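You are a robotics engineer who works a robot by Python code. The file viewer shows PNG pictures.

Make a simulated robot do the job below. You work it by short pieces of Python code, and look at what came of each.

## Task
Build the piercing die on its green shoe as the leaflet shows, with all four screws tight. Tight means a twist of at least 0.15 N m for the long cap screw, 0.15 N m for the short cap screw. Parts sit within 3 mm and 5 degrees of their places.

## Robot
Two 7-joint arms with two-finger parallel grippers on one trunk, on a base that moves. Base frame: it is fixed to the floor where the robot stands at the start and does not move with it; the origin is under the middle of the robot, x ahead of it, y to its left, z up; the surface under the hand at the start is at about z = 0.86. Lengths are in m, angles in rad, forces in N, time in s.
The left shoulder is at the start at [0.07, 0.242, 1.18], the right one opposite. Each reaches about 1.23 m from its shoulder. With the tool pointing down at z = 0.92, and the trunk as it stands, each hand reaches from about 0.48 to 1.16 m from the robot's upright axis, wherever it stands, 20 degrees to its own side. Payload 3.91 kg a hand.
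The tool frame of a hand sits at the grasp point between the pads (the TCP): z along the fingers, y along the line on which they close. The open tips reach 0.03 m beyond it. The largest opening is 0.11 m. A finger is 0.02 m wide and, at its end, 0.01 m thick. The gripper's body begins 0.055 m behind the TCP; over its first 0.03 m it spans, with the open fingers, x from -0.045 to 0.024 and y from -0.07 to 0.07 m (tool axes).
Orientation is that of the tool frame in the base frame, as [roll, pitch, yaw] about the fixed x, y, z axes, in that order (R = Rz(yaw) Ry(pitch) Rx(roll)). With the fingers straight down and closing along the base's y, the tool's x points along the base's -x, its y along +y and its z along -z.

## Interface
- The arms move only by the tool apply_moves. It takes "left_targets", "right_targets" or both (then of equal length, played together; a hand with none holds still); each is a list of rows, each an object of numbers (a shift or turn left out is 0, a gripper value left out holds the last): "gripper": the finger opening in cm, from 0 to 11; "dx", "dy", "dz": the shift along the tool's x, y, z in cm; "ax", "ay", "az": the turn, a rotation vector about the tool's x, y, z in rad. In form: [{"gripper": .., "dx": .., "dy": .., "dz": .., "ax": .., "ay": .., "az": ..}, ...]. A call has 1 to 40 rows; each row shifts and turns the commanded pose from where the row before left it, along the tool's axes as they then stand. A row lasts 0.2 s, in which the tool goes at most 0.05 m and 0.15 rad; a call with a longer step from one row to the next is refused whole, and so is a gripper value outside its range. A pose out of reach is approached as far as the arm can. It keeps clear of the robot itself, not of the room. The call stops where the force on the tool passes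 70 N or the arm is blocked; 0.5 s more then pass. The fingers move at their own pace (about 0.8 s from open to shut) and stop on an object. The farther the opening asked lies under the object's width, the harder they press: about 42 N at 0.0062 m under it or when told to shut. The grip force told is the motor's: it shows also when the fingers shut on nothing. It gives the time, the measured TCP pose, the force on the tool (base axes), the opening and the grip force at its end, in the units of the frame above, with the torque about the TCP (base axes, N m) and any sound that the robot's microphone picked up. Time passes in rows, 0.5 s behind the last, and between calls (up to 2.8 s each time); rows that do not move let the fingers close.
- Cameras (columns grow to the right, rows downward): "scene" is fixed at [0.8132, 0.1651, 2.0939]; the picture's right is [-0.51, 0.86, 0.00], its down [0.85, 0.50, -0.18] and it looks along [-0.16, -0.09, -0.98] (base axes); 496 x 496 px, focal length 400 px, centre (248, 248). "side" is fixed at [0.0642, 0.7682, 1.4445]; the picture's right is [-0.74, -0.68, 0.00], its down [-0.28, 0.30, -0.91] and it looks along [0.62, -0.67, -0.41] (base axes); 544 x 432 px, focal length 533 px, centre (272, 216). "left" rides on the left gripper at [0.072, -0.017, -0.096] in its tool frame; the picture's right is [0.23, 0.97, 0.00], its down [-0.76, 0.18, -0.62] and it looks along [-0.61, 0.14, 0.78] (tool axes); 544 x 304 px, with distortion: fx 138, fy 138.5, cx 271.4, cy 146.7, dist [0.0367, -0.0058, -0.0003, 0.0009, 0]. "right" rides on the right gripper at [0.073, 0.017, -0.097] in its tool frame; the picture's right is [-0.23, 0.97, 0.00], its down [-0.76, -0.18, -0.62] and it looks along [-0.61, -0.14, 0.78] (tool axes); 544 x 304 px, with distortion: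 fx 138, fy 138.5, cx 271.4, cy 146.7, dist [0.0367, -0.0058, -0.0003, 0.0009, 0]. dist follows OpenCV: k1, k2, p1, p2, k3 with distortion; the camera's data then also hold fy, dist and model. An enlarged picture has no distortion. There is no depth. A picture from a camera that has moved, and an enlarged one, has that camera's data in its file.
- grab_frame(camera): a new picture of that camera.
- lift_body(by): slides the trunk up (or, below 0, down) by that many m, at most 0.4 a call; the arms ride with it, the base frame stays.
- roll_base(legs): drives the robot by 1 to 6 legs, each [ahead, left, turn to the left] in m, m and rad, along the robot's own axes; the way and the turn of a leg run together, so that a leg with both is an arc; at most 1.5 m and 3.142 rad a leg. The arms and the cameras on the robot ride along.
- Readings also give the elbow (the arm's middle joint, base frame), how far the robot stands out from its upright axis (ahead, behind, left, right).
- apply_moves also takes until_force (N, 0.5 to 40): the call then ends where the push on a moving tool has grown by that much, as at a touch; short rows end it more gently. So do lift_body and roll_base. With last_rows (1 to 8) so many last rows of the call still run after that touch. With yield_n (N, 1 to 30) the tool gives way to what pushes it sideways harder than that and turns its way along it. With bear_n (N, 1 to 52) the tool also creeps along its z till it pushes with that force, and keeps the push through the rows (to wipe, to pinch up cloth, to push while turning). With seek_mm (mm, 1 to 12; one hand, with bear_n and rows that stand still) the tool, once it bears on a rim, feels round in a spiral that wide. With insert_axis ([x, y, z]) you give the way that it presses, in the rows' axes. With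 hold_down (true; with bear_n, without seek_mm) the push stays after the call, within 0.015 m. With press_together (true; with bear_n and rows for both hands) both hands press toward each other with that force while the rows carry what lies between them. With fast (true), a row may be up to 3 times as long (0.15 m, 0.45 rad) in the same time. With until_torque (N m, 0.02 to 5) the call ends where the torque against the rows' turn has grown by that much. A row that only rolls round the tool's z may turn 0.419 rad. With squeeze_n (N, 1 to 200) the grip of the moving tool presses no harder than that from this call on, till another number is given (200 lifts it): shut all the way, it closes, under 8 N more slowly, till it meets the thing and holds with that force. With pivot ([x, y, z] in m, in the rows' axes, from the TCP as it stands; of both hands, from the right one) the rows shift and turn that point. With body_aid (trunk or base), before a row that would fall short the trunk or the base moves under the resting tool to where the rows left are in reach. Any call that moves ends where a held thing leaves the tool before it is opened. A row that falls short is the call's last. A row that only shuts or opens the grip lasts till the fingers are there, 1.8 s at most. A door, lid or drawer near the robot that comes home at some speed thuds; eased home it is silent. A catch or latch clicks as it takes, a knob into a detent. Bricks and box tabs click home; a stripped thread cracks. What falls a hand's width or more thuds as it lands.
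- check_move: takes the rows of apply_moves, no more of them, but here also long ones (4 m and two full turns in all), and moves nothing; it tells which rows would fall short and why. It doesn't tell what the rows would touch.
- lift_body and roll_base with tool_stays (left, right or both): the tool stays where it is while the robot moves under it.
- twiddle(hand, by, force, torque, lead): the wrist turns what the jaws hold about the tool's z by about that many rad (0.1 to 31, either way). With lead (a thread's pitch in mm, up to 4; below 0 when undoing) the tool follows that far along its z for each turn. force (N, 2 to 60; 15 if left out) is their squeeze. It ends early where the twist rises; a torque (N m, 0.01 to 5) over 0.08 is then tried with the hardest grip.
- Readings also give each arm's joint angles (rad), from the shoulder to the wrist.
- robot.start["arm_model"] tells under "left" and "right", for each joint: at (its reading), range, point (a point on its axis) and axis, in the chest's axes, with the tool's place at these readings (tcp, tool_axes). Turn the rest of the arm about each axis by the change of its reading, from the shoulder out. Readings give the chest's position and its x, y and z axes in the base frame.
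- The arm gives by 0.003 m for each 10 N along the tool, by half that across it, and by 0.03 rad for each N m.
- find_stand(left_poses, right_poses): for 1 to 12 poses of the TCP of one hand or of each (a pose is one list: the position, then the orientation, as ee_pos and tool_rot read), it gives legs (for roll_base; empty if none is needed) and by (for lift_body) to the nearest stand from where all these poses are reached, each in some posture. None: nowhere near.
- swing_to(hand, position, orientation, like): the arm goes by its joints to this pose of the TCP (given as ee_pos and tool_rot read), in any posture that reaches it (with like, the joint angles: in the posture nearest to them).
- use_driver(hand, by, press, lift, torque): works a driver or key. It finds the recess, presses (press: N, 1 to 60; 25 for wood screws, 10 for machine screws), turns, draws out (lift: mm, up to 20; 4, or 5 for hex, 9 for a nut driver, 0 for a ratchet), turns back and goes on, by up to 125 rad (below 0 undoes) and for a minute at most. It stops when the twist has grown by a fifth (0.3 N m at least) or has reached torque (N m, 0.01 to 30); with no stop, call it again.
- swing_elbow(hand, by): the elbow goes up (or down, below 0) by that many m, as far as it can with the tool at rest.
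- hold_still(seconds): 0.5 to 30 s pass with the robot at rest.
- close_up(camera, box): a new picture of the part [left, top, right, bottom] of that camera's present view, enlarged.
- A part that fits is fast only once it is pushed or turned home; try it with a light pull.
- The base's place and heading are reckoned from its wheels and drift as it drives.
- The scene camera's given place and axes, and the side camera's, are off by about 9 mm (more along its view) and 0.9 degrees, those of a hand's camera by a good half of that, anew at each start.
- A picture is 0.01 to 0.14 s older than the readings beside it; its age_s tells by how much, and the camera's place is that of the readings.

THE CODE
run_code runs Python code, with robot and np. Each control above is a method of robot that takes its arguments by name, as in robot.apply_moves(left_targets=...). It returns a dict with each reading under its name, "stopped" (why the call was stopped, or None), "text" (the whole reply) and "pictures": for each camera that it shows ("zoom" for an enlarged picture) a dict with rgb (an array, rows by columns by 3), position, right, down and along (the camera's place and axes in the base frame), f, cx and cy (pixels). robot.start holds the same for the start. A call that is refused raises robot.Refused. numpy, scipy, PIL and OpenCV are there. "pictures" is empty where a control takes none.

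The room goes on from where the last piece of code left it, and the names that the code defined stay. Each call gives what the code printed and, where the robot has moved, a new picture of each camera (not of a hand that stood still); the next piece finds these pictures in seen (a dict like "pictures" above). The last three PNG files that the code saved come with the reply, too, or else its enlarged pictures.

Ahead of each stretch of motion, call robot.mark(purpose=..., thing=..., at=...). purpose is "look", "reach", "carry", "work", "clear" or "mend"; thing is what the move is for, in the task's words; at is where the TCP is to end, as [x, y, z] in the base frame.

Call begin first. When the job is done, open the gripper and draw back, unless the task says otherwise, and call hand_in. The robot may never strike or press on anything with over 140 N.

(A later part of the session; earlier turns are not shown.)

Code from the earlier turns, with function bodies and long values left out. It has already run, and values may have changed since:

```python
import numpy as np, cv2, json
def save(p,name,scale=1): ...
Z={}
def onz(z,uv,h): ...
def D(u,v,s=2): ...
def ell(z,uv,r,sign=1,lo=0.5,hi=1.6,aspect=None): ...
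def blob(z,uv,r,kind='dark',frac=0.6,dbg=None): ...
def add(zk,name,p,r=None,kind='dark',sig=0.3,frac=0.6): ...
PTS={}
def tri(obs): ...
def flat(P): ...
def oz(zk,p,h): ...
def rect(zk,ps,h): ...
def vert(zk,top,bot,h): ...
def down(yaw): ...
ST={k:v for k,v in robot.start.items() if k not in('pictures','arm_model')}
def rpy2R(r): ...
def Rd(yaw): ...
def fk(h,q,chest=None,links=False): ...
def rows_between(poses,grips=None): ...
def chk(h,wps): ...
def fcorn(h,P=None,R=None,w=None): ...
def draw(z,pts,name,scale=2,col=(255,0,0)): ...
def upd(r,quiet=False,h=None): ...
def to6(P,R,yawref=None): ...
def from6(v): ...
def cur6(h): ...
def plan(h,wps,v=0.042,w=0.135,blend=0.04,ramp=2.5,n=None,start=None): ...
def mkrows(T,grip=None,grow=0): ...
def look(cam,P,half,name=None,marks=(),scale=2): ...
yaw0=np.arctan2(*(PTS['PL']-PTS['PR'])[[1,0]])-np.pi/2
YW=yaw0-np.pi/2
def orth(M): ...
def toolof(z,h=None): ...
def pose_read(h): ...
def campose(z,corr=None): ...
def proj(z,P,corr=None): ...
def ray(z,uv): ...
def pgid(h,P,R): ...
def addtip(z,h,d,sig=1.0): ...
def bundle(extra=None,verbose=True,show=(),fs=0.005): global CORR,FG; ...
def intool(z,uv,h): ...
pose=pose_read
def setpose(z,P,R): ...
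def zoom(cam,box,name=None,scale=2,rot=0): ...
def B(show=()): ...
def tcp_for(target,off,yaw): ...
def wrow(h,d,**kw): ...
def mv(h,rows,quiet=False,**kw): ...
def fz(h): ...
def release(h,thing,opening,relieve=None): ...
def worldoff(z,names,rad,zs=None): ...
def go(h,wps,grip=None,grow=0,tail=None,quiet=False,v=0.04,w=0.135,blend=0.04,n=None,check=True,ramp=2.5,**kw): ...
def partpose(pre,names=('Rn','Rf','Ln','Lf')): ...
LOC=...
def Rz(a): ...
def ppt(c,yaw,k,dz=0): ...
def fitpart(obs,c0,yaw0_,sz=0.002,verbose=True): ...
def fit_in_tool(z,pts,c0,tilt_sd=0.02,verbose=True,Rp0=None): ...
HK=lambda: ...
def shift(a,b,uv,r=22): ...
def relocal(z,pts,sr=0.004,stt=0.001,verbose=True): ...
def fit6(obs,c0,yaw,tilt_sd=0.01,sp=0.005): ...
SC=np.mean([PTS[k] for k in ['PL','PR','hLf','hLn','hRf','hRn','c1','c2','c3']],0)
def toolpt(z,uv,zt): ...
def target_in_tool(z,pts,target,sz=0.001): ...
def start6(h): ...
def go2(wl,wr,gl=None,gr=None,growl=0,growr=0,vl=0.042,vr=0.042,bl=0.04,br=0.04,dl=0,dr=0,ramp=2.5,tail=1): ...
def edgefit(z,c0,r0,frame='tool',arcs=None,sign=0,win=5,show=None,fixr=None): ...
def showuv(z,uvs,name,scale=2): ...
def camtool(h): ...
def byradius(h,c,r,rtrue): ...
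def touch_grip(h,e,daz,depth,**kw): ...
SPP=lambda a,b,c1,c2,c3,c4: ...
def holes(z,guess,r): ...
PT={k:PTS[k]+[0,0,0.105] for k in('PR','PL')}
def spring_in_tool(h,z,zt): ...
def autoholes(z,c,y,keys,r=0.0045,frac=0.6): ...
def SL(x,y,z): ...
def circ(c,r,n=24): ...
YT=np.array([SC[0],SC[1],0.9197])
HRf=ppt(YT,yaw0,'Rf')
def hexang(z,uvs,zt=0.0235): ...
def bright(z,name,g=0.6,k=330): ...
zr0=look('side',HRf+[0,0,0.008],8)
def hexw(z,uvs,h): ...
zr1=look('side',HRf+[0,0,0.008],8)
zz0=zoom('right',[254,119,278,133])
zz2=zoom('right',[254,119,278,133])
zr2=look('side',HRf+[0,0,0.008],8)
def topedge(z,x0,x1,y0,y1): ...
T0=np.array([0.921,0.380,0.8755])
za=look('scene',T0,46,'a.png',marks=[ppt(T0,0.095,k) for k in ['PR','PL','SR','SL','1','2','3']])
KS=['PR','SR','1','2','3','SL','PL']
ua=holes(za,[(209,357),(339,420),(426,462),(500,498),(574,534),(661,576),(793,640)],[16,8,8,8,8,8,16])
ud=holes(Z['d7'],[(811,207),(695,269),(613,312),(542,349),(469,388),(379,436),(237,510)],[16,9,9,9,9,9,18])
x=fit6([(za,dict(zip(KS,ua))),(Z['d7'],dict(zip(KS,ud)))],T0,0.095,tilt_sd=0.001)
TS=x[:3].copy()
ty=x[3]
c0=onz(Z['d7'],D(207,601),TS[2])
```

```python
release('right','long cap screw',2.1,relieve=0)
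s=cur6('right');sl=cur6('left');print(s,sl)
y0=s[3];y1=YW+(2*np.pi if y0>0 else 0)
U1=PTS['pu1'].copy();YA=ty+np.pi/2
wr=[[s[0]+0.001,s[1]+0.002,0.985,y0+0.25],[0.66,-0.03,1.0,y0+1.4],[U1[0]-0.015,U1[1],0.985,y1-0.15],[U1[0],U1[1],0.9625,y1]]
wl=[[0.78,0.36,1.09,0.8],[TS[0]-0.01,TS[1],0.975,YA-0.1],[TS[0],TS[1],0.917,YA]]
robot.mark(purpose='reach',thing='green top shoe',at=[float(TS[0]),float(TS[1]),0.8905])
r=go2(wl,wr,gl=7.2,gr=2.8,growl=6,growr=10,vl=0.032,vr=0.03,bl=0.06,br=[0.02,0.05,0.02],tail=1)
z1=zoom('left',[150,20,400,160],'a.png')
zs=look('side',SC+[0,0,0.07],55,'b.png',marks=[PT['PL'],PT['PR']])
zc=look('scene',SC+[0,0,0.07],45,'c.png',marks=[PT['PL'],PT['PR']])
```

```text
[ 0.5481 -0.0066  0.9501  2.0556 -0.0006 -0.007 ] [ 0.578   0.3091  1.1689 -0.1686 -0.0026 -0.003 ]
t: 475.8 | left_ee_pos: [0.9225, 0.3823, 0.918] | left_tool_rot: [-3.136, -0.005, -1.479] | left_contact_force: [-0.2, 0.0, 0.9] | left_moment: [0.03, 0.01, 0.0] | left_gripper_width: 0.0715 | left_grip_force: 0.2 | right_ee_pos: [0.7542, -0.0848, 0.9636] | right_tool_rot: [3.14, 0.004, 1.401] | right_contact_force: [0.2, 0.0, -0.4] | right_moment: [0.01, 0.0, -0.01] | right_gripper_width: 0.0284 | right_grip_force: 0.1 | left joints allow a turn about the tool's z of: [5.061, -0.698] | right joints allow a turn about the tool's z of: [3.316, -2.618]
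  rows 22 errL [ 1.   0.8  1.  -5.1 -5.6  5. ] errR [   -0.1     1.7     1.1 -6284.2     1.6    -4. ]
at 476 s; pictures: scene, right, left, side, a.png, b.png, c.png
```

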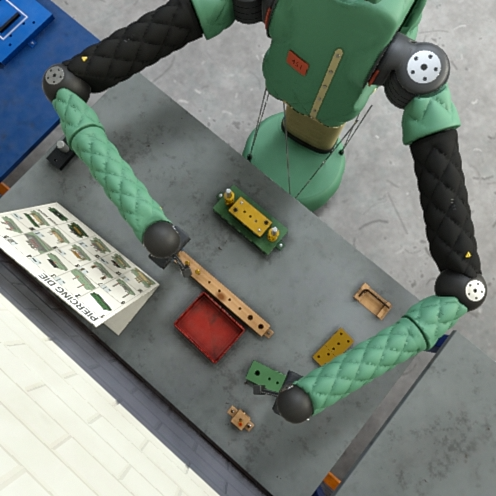

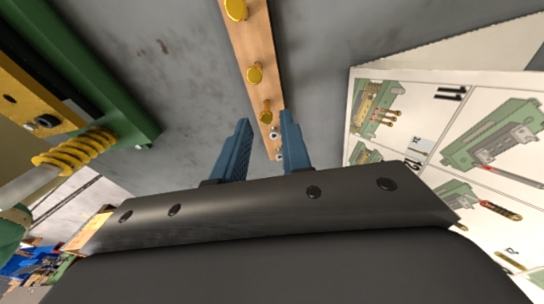

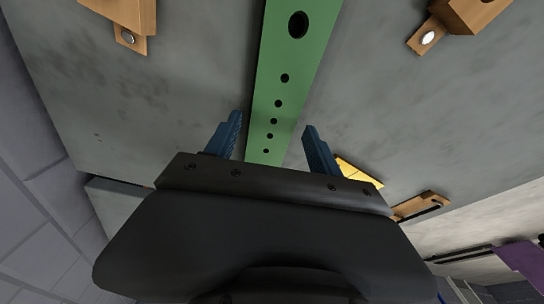

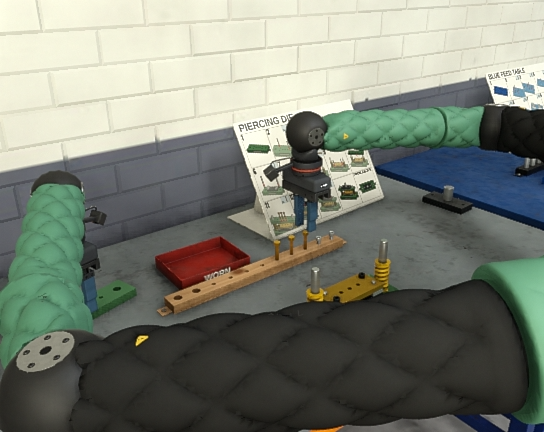

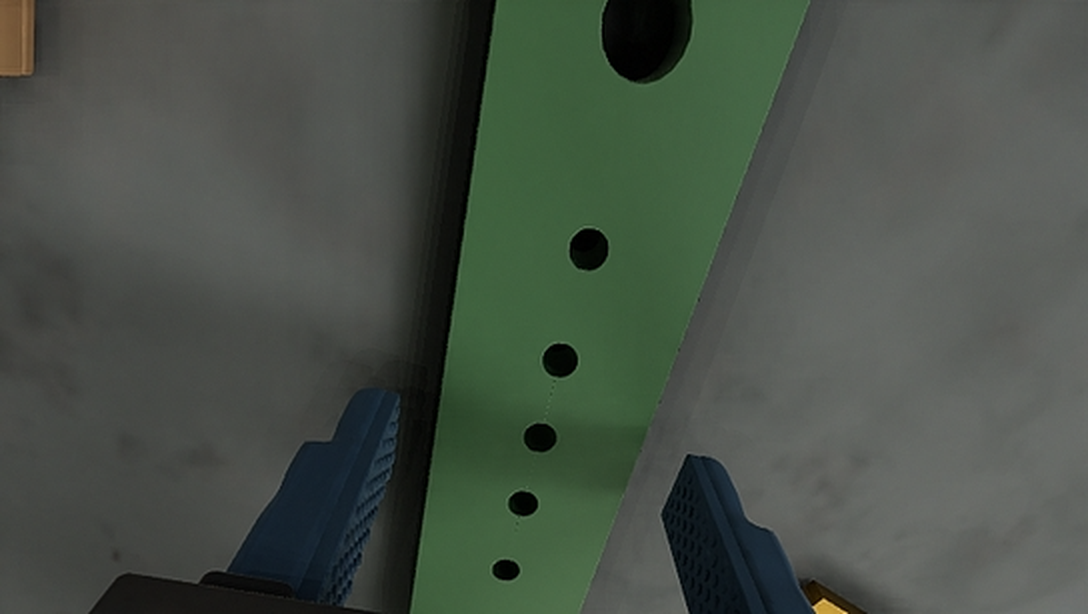

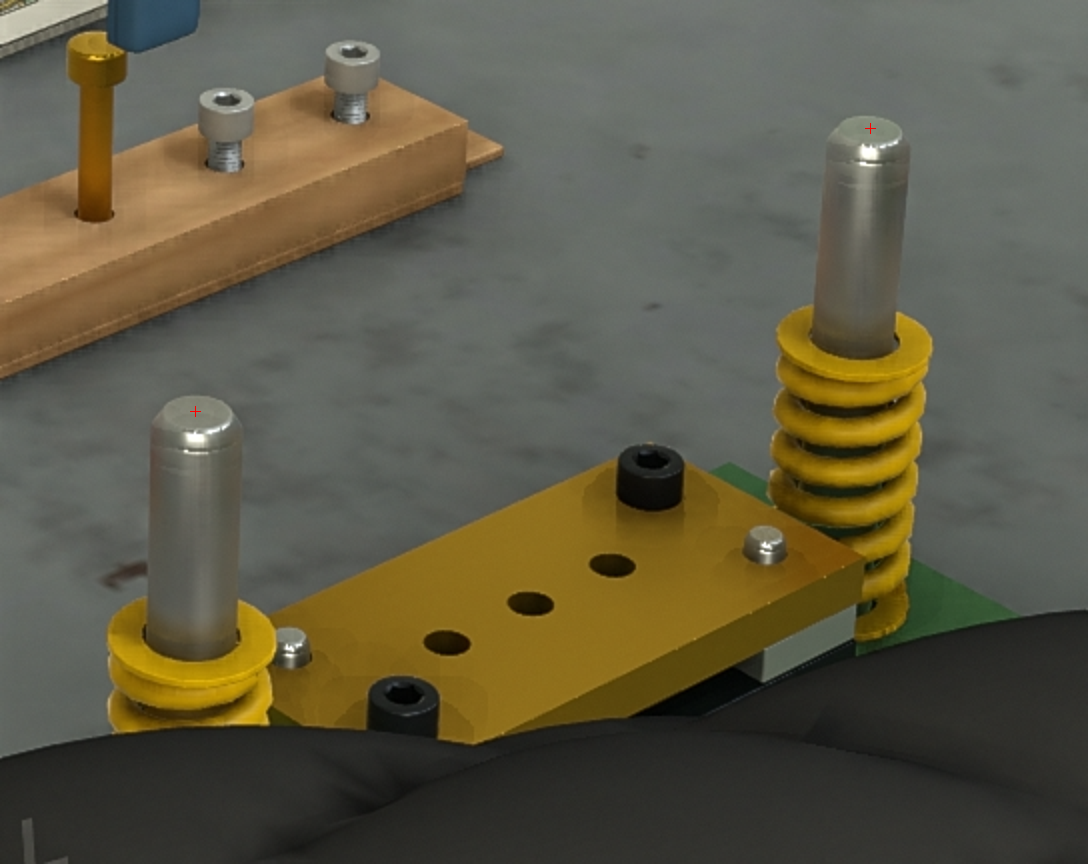

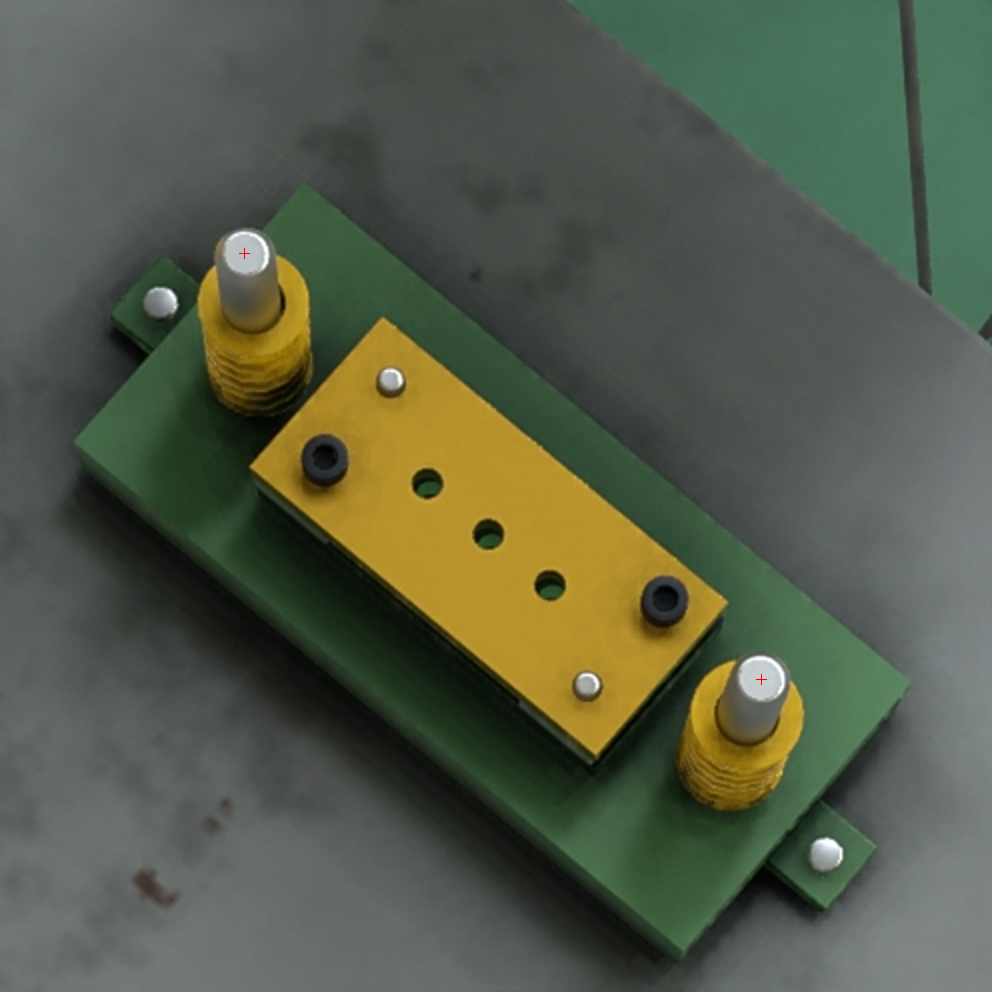

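```python
print(PT['PL'],PT['PR'],np.round(Rz(yaw0).T@(PT['PL']-SC)*1000,1),np.round(Rz(yaw0).T@(PT['PR']-SC)*1000,1))
for k,a,b in (('PL',(196,412),(762,678)),('PR',(870,130),(245,252))):
    q=tri([(zs,D(*a)),(zc,D(*b))]);print(k,q,np.round(Rz(yaw0).T@(q-SC)*1000,1))
for (_,k,u) in autoholes(zs,YT,yaw0,['1','2','3']): print('stripper',k,np.round(Rz(yaw0).T@(onz(zs,u,0.9197)-ppt(YT,yaw0,k))*1000,2))
K5=['SR','1','2','3','SL'];g5=[(589,249),(560,360),(540,437),(523,503),(506,570)];r5=[11,9,8,7,6]
H=holes(z1,g5,r5)
RpA=Rd(np.pi/2).T
cT,RT=fit_in_tool(z1,dict(zip(K5,H)),np.array([0,0,0.0405]),tilt_sd=0.006,Rp0=RpA)
P,R=pose('left');print('by reading',R.T@(TS-P)*1000)
YP=yaw0+np.pi/2
W=[[TS[0],TS[1],0.925,YA],[0.70,0.30,0.935,YP+0.1],[0.585,0.16,1.04,YP],[SC[0],SC[1],1.035,YP],[SC[0],SC[1],0.975,YP]]
T=plan('left',W,0.04,0.135,0.04,start=start6('left'));print(robot.check_move(left_targets=mkrows(T))['text'])
```

```text
[0.5583 0.1289 0.9924] [ 0.5293 -0.0422  0.9924] [ -0.1  86.8 105. ] [  0.1 -86.8 105. ]
PL [0.558  0.129  0.9926] [ -0.5  86.8 105.1]
PR [ 0.5292 -0.0423  0.9923] [ -0.1 -86.9 104.8]
stripper 1 [ 0.44 -0.46  0.  ]
stripper 2 [ 0.45 -0.51  0.  ]
stripper 3 [ 0.46 -0.58  0.  ]
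in tool [-0.03  0.02 41.49  0.   -0.94 -5.59] res [0.1 0.  0.  0.1 0.1]
by reading [ 0.5052  1.2547 40.488 ]
every row is in reach
at 476 s; pictures: scene, side
```

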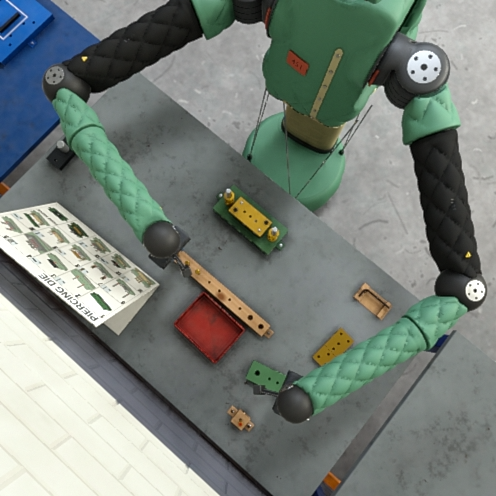

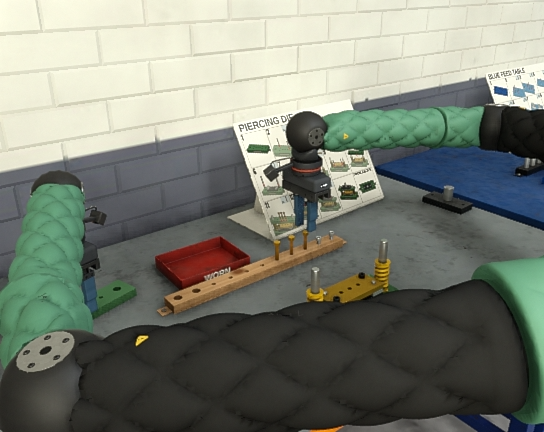

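```python
r=touch_grip('left',np.array([0.0003,0.0002]),-0.0056,0.0285,squeeze_n=200)
BT=[150,0,400,160]
z0=zoom('left',BT,'a.png')
P,R=pose('left');print(P)
```

```text
t: 479.5 | left_ee_pos: [0.9216, 0.3822, 0.8898] | left_tool_rot: [3.14, -0.001, -1.471] | left_contact_force: [-8.8, 2.5, 0.8] | left_moment: [0.01, -0.27, 0.05] | left_gripper_width: 0.0558 | left_grip_force: 42.4 | left joints allow a turn about the tool's z of: [5.061, -0.698] | a touch in row 10; it went on from row 12
[0.9216 0.3822 0.8898]
at 480 s; pictures: scene, left, side, a.png
```

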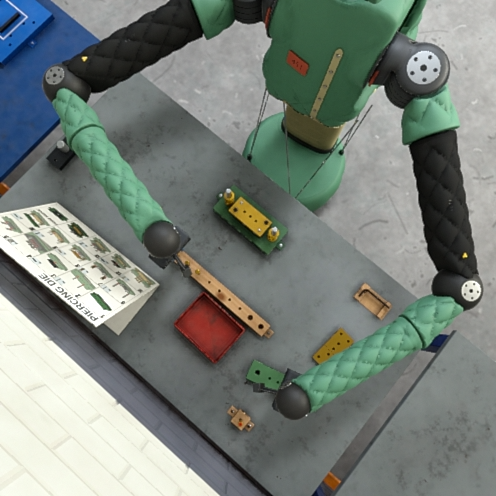

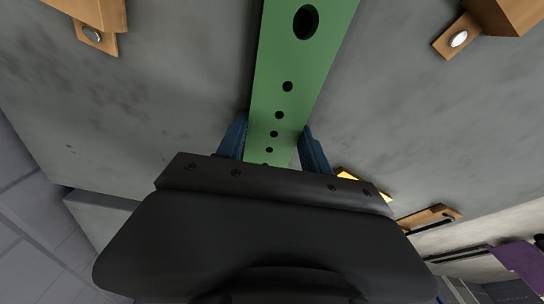

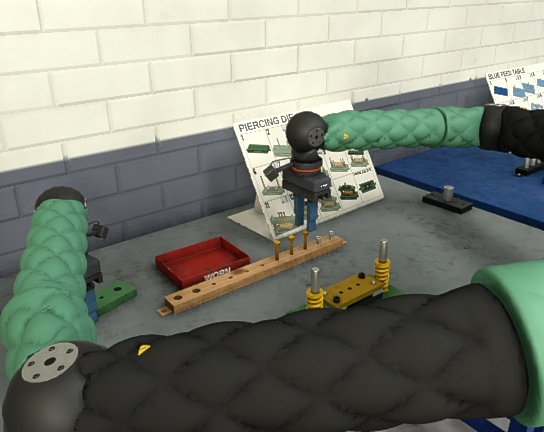

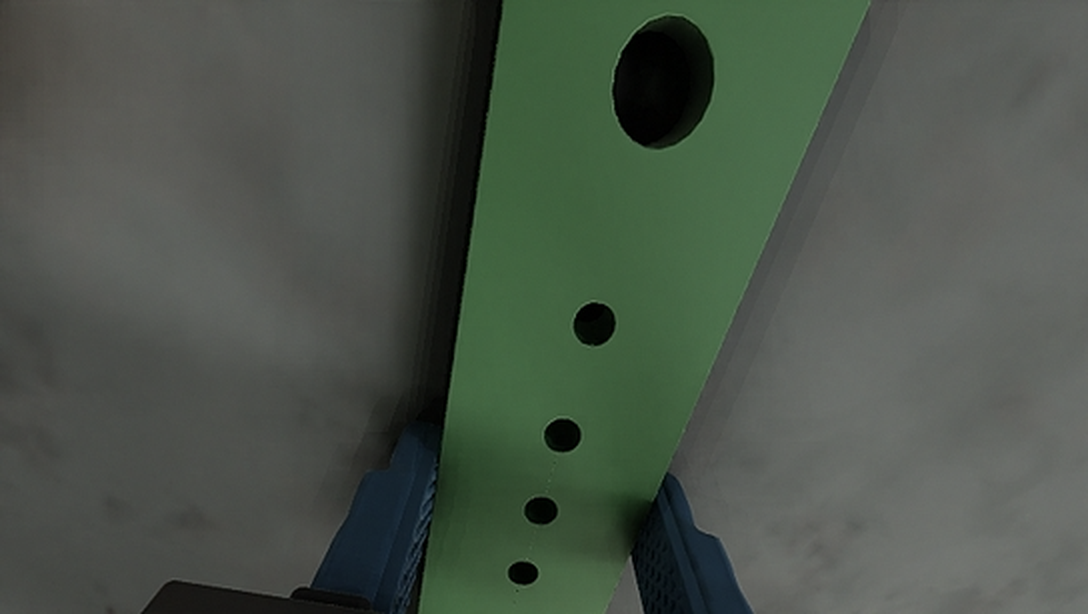

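```python
K4=['PR','SR','1','2','3'];g4=[(663,82),(594,324),(562,435),(541,511),(523,573)];r4=[33,11,9,8,7]
H0=holes(z0,g4,r4)
cT,RT=fit_in_tool(z0,dict(zip(K4,H0)),np.array([0,0,0.013]),tilt_sd=0.01,Rp0=RpA)
assert abs(cT[0])<0.003
robot.mark(purpose='carry',thing='green top shoe',at=[float(SC[0]),float(SC[1]),0.978])
r=mv('left',[dict(dz=-a) for a in (0.2,0.45,0.55,0.45,0.2)])
z1=zoom('left',BT,'a.png')
H1=holes(z1,g4,r4);print(np.round(np.array(H1)-H0,1))
cT,RT=fit_in_tool(z1,dict(zip(K4,H1)),np.array([0,0,0.013]),tilt_sd=0.02,Rp0=RpA)
```

```text
in tool [ 0.34 -0.2  12.97  0.    4.01 -0.52] res [0.1 0.2 0.  0.  0.1]
t: 481.7 | left_ee_pos: [0.921, 0.3837, 0.9104] | left_tool_rot: [3.138, -0.001, -1.471] | left_contact_force: [-0.2, 0.1, -14.2] | left_moment: [0.02, 0.0, -0.03] | left_gripper_width: 0.0558 | left_grip_force: 42.2 | left joints allow a turn about the tool's z of: [5.061, -0.698]
[[-0.3 -0.1]
 [-0.2 -0.1]
 [-0.1 -0. ]
 [-0.  -0.1]
 [ 0.   0. ]]
in tool [ 0.34 -0.21 12.99 -0.    5.61 -1.34] res [0.  0.1 0.1 0.1 0.1]
at 482 s; pictures: scene, left, side, a.png
```

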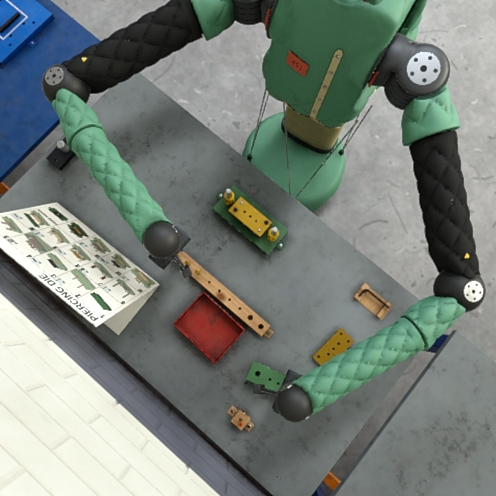

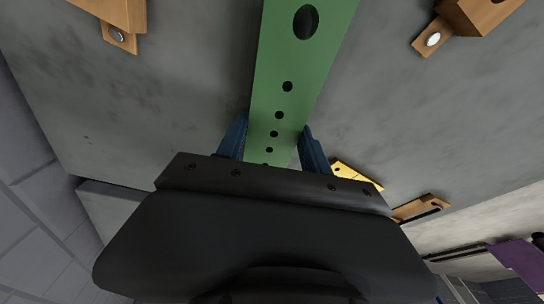

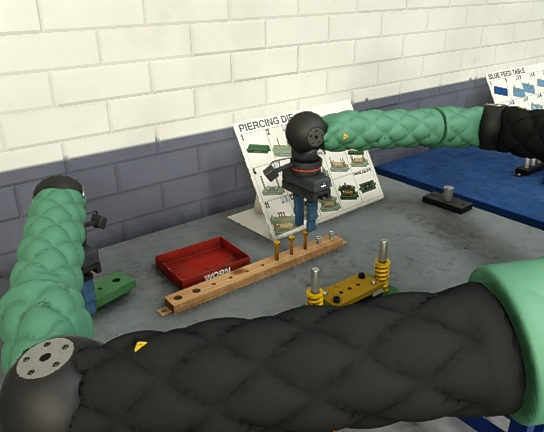

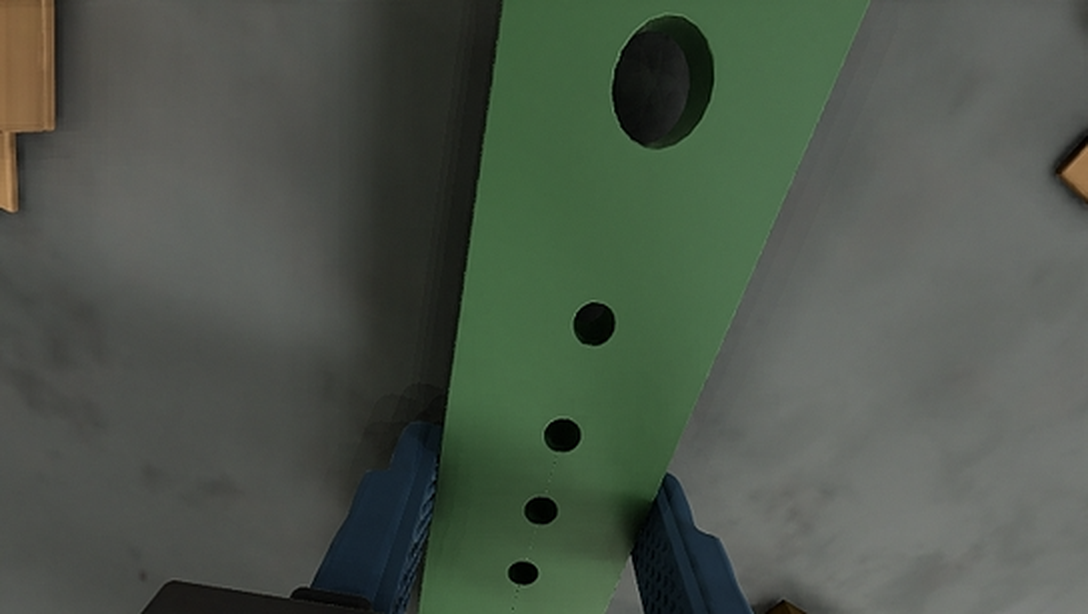

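```python
W=[[*SL(0.305,0.39,0.95),YA-0.02],[*SL(0.075,0.07,1.043),YP],[*SL(0.0,0.0,1.040),YP],[*SL(0.0,0.0,1.0305),YP]]
r=go('left',W,v=0.019,ramp=4,blend=[0.03,0.04,0.012],tail=[{}])
z1=zoom('left',BT,'a.png')
zs=look('side',SC+[0,0,0.10],62,'b.png',marks=[PT['PL'],PT['PR']])
z3=zoom('left',[270,0,345,45],'c.png')
```

```text
t: 489.1 | left_ee_pos: [0.5444, 0.0413, 1.0279] | left_tool_rot: [3.14, 0.0, -1.737] | left_contact_force: [-0.2, 0.7, -15.3] | left_moment: [0.0, 0.0, 0.03] | left_gripper_width: 0.0558 | left_grip_force: 42.0 | left joints allow a turn about the tool's z of: [5.934, 0.0]
  rows 33 err [ 0.6 -2.  -2.6  2.6  1.6  0. ]
at 489 s; pictures: scene, left, side, a.png, b.png, c.png
```

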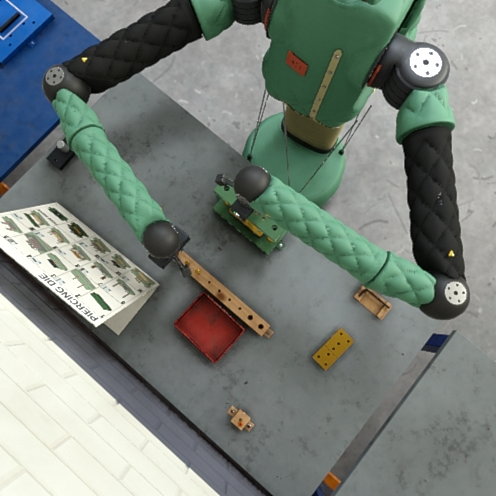

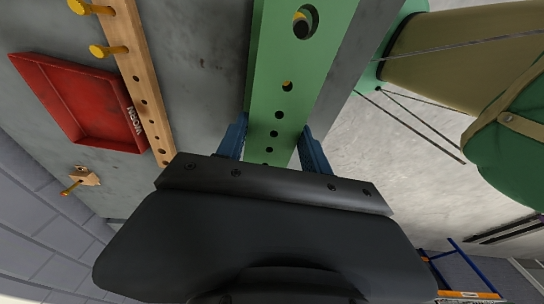

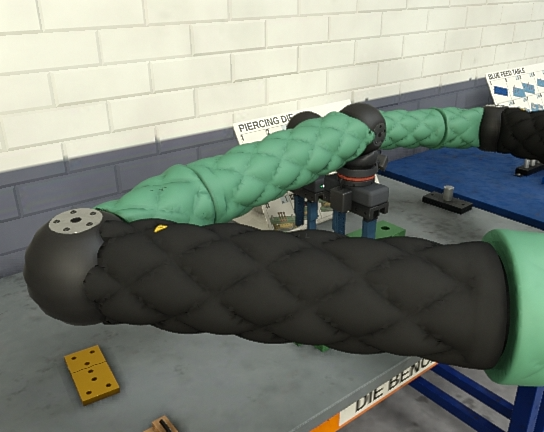

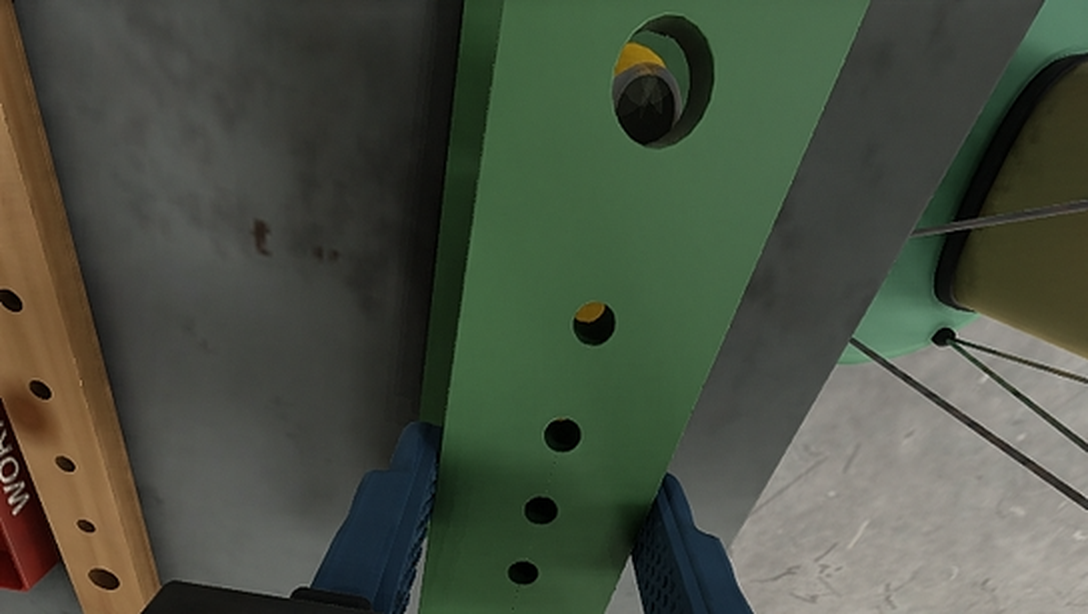

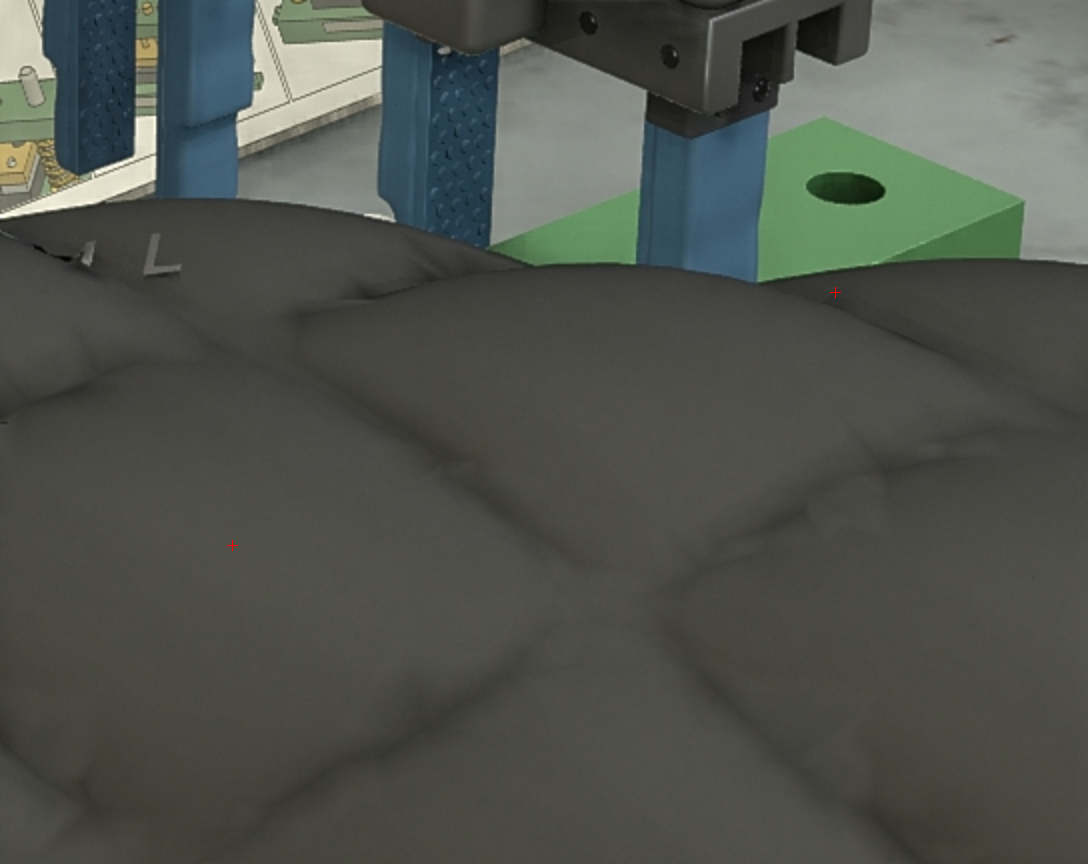

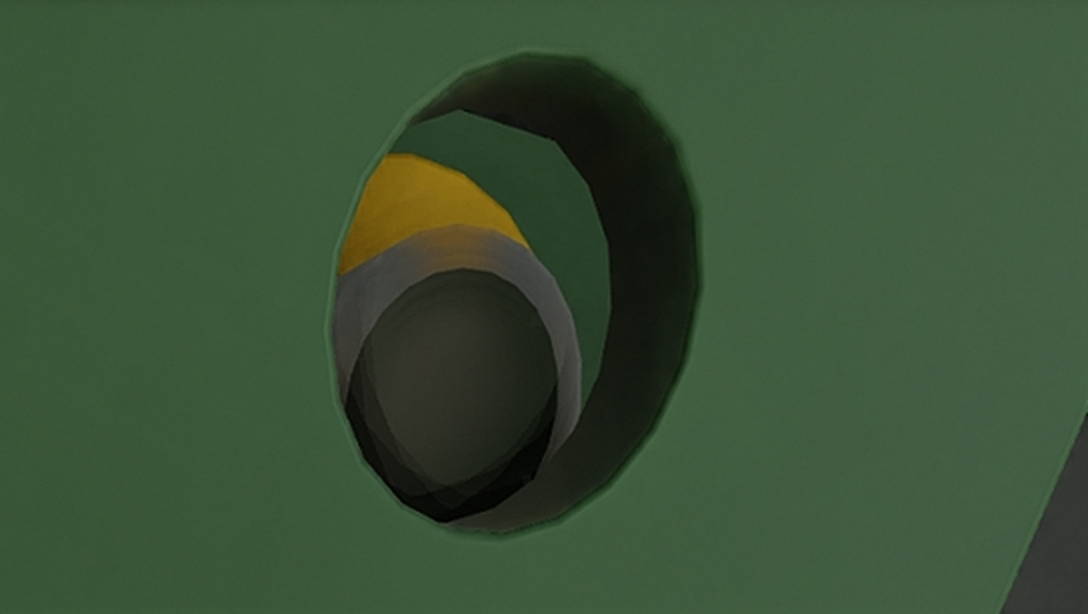

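```python
H1=holes(z1,g4,r4);print(np.round(np.array(H1)-H0,1))
P,R=pose('left');zt=P[2]-0.9925
e=toolpt(z3,D(451,400),zt);sh=[]
c,rad,res=edgefit(z3,e,0.0064,arcs=[(-70,100)],win=6,show=sh);print('pillar top',c*1000,rad*1000,res)
e2=e+[0,0,0.003];c2,rad2,res=edgefit(z3,e2,0.008,arcs=[(-30,100)],win=6,show=sh);print('pillar outer',c2*1000,rad2*1000,res)
ht=cT+RT@np.array([*LOC['PR'],0]);c3,rad3,res=edgefit(z3,ht,0.0085,win=6,show=sh);print('hole top',c3*1000,rad3*1000,res)
hb=ht+[0,0,0.018];c4,rad4,res=edgefit(z3,hb,0.0085,arcs=[(-10,120)],win=6,show=sh);print('hole bottom',c4*1000,rad4*1000,res)
print('by reading',R.T@(PT['PR']-P)*1000,R.T@(PT['PL']-P)*1000)
im=z3['rgb'].copy()
for u in sh: im[int(u[1]),int(u[0])]=[255,0,0]
save(im,'c.png',2)
cw=P+R@cT
zc=look('scene',PT['PL']+[0,0,0.02],18,'b.png',marks=[PT['PL']+[0,0,cw[2]-0.9925],PT['PL'],P+R@(cT+RT@np.array([*LOC['PL'],0]))])
zs2=look('side',PT['PR']+[0,0,0.02],20,'a.png',marks=[PT['PR']+[0,0,cw[2]-0.9925],P+R@c3])
```

```text
[[ 1.9  2.5]
 [ 0.8  2.7]
 [-0.  -0.1]
 [-0.1 -0.3]
 [ 0.1 -0.2]]
pillar top [85.5333  1.269  35.4   ] 6.1144939687859585 0.1013395975788126
pillar outer [84.0881  1.5227 38.4   ] 7.724575186883827 0.023957342825344733
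hole top [86.9343 -0.2968 12.5021] 8.3531391725248 0.059890359981972986
hole bottom [86.7941 -0.9444 30.5021] 8.817158503114166 0.06619023953914181
by reading [84.8797  0.9926 35.4621] [-88.7303   0.6867  35.4561]
at 489 s; pictures: c.png, b.png, a.png
```

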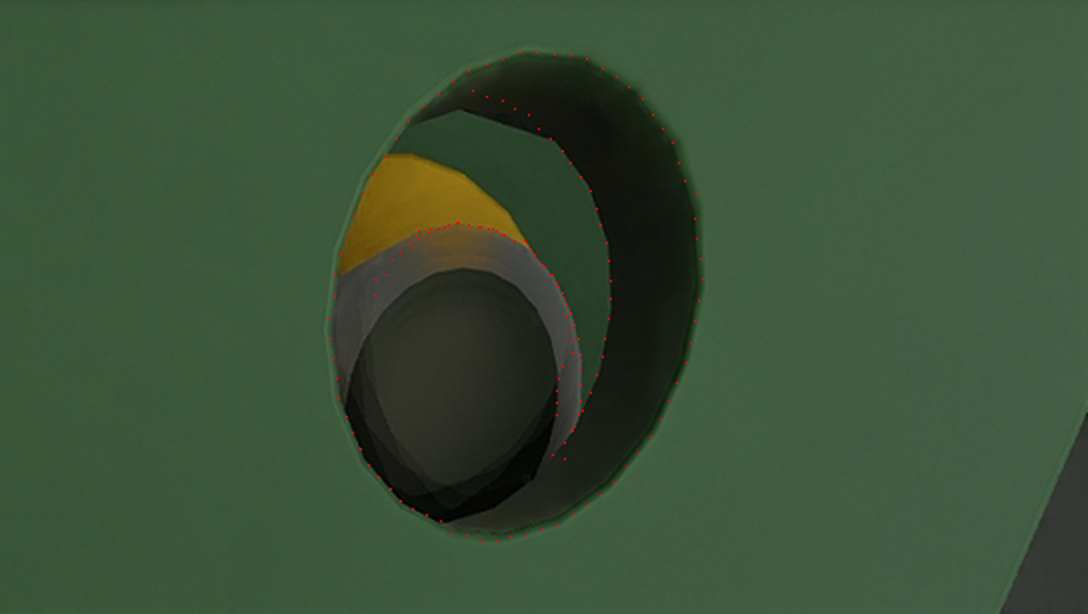

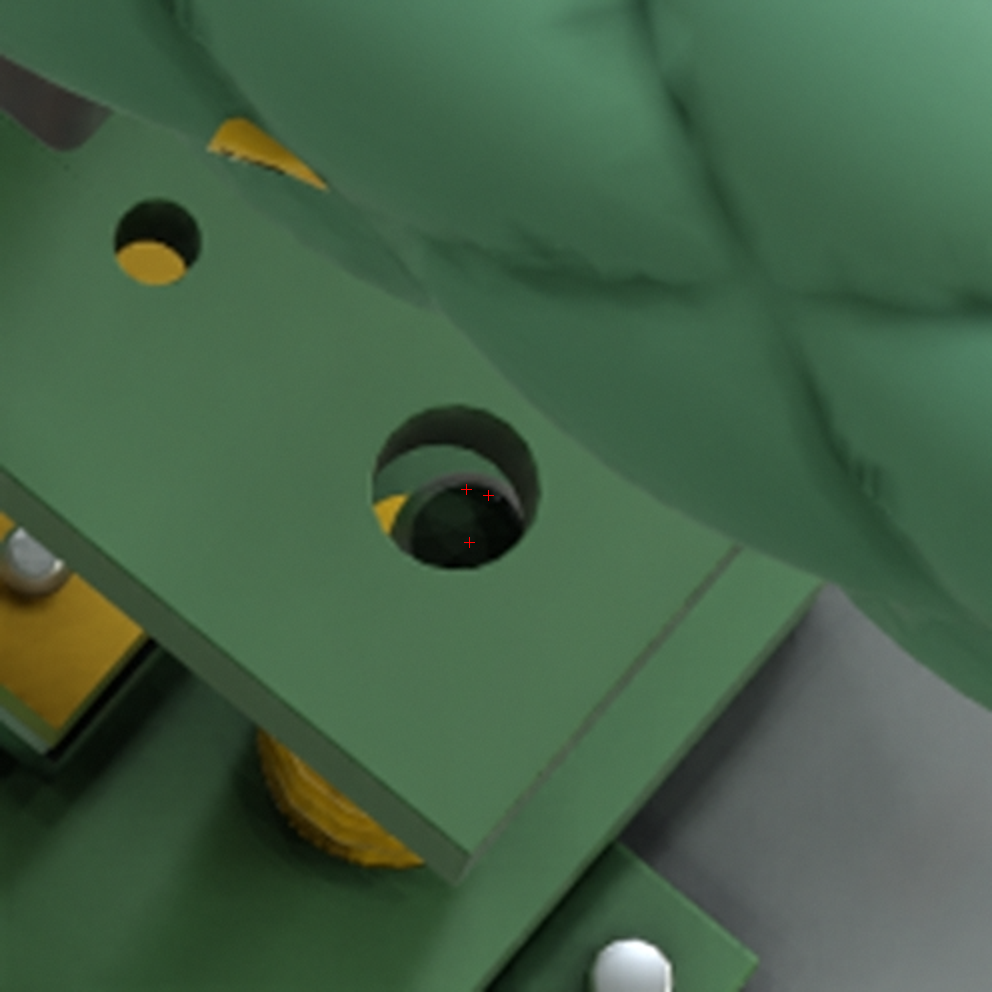

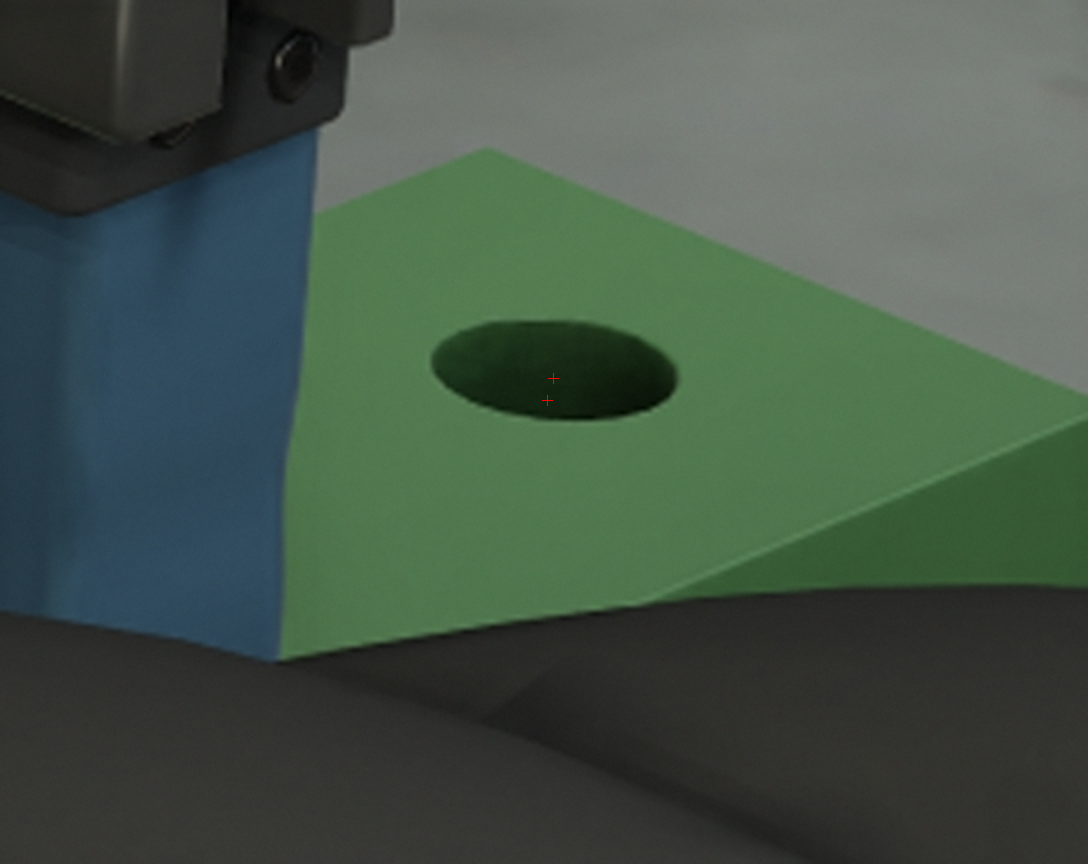

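```python
rows=[dict(dx=-0.19,dy=0.11,dz=0.05),dict(dx=-0.08,dy=0.045,dz=0.15),dict(dz=0.2),dict(dz=0.25),dict(dz=0.3),dict(dz=0.35)]+[dict(dz=0.45)]*10
r=mv('left',rows,until_force=9)
z1=zoom('left',BT,'a.png')
zc=look('scene',SC+[0,0,0.07],45,'c.png')
zr=robot.grab_frame(camera='right')['pictures']['right'];save(zr['rgb'],'b.png',2)
```

```text
t: 492.8 | left_ee_pos: [0.5433, 0.0426, 0.9785] | left_tool_rot: [3.138, 0.0, -1.738] | left_contact_force: [-0.1, 0.4, -15.0] | left_moment: [0.02, -0.02, 0.0] | left_gripper_width: 0.0558 | left_grip_force: 41.9 | left joints allow a turn about the tool's z of: [5.934, 0.0] | stopped in row 16 (left hand): the force on the tool changed by as much as was asked; the commanded pose now lies on the row's line, as far along as the tool got
at 493 s; pictures: scene, left, side, a.png, c.png, b.png
```

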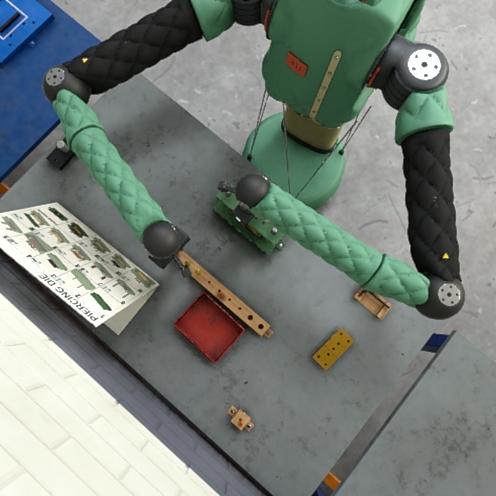

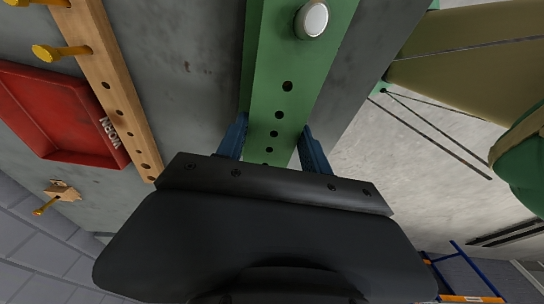

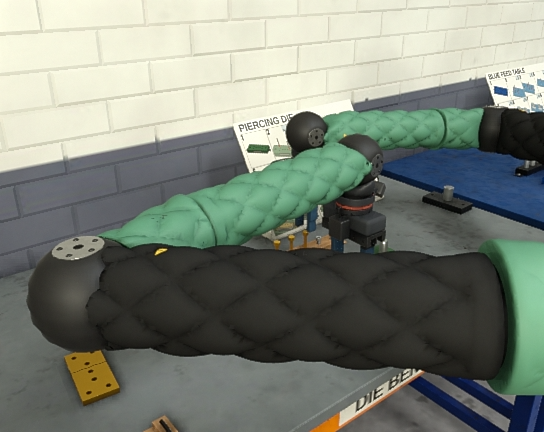

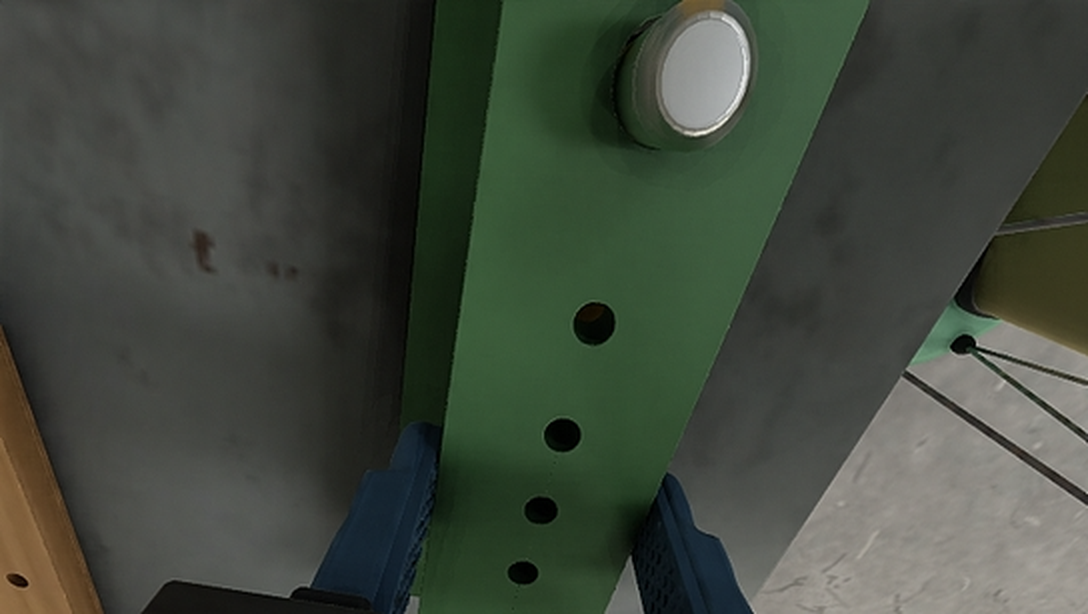

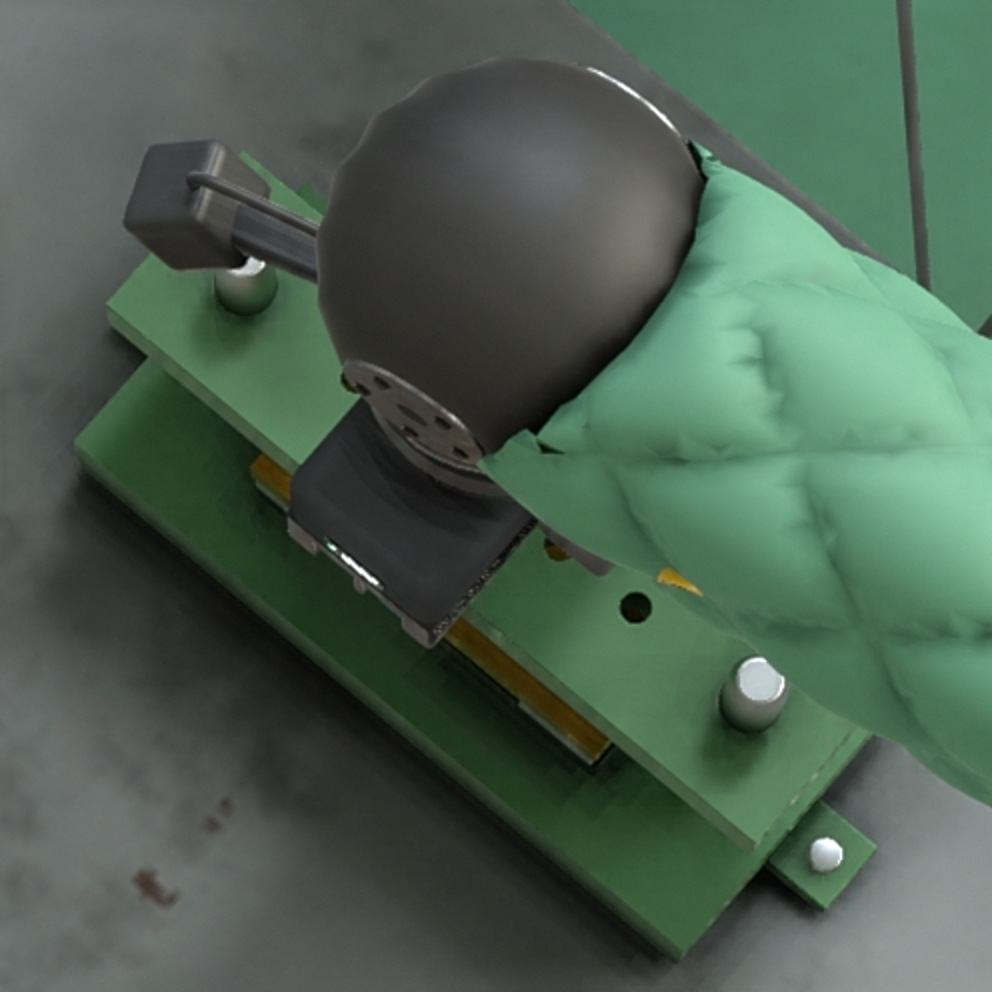

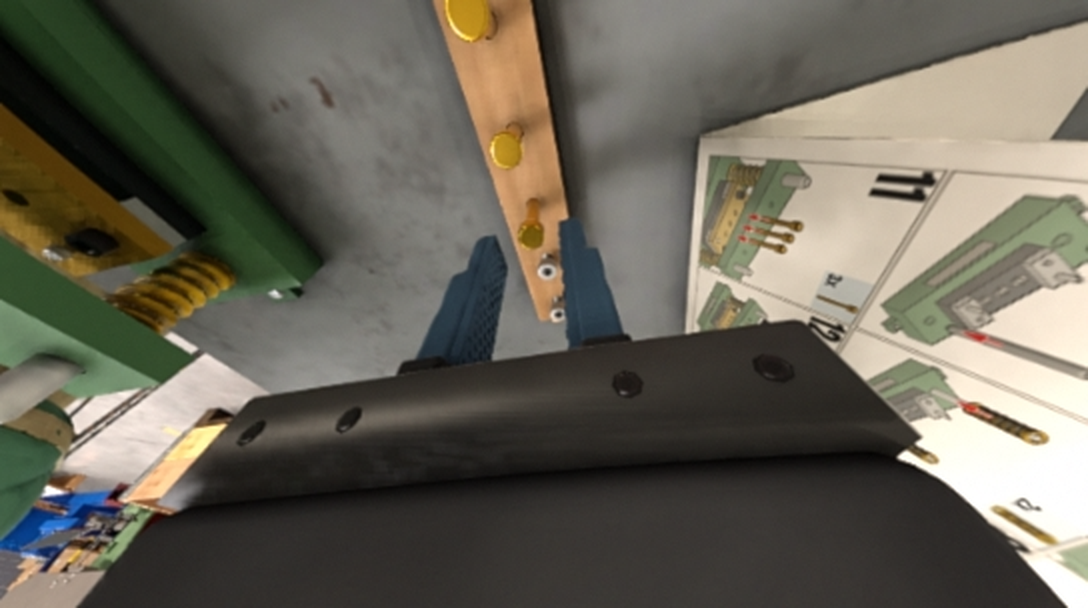

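```python
r=mv('left',[dict(dz=0.2),dict(dz=0.2),dict(dz=0.15),{},{}])
```

```text
t: 493.9 | left_ee_pos: [0.543, 0.0429, 0.9784] | left_tool_rot: [3.14, 0.0, -1.737] | left_contact_force: [-2.1, 1.1, 2.5] | left_mean force: [-1.33, 1.28, 2.87] | left_moment: [-0.18, 0.04, -0.16] | left_gripper_width: 0.0558 | left_grip_force: 42.5 | left joints allow a turn about the tool's z of: [5.934, 0.0]
at 494 s; pictures: scene, side
```

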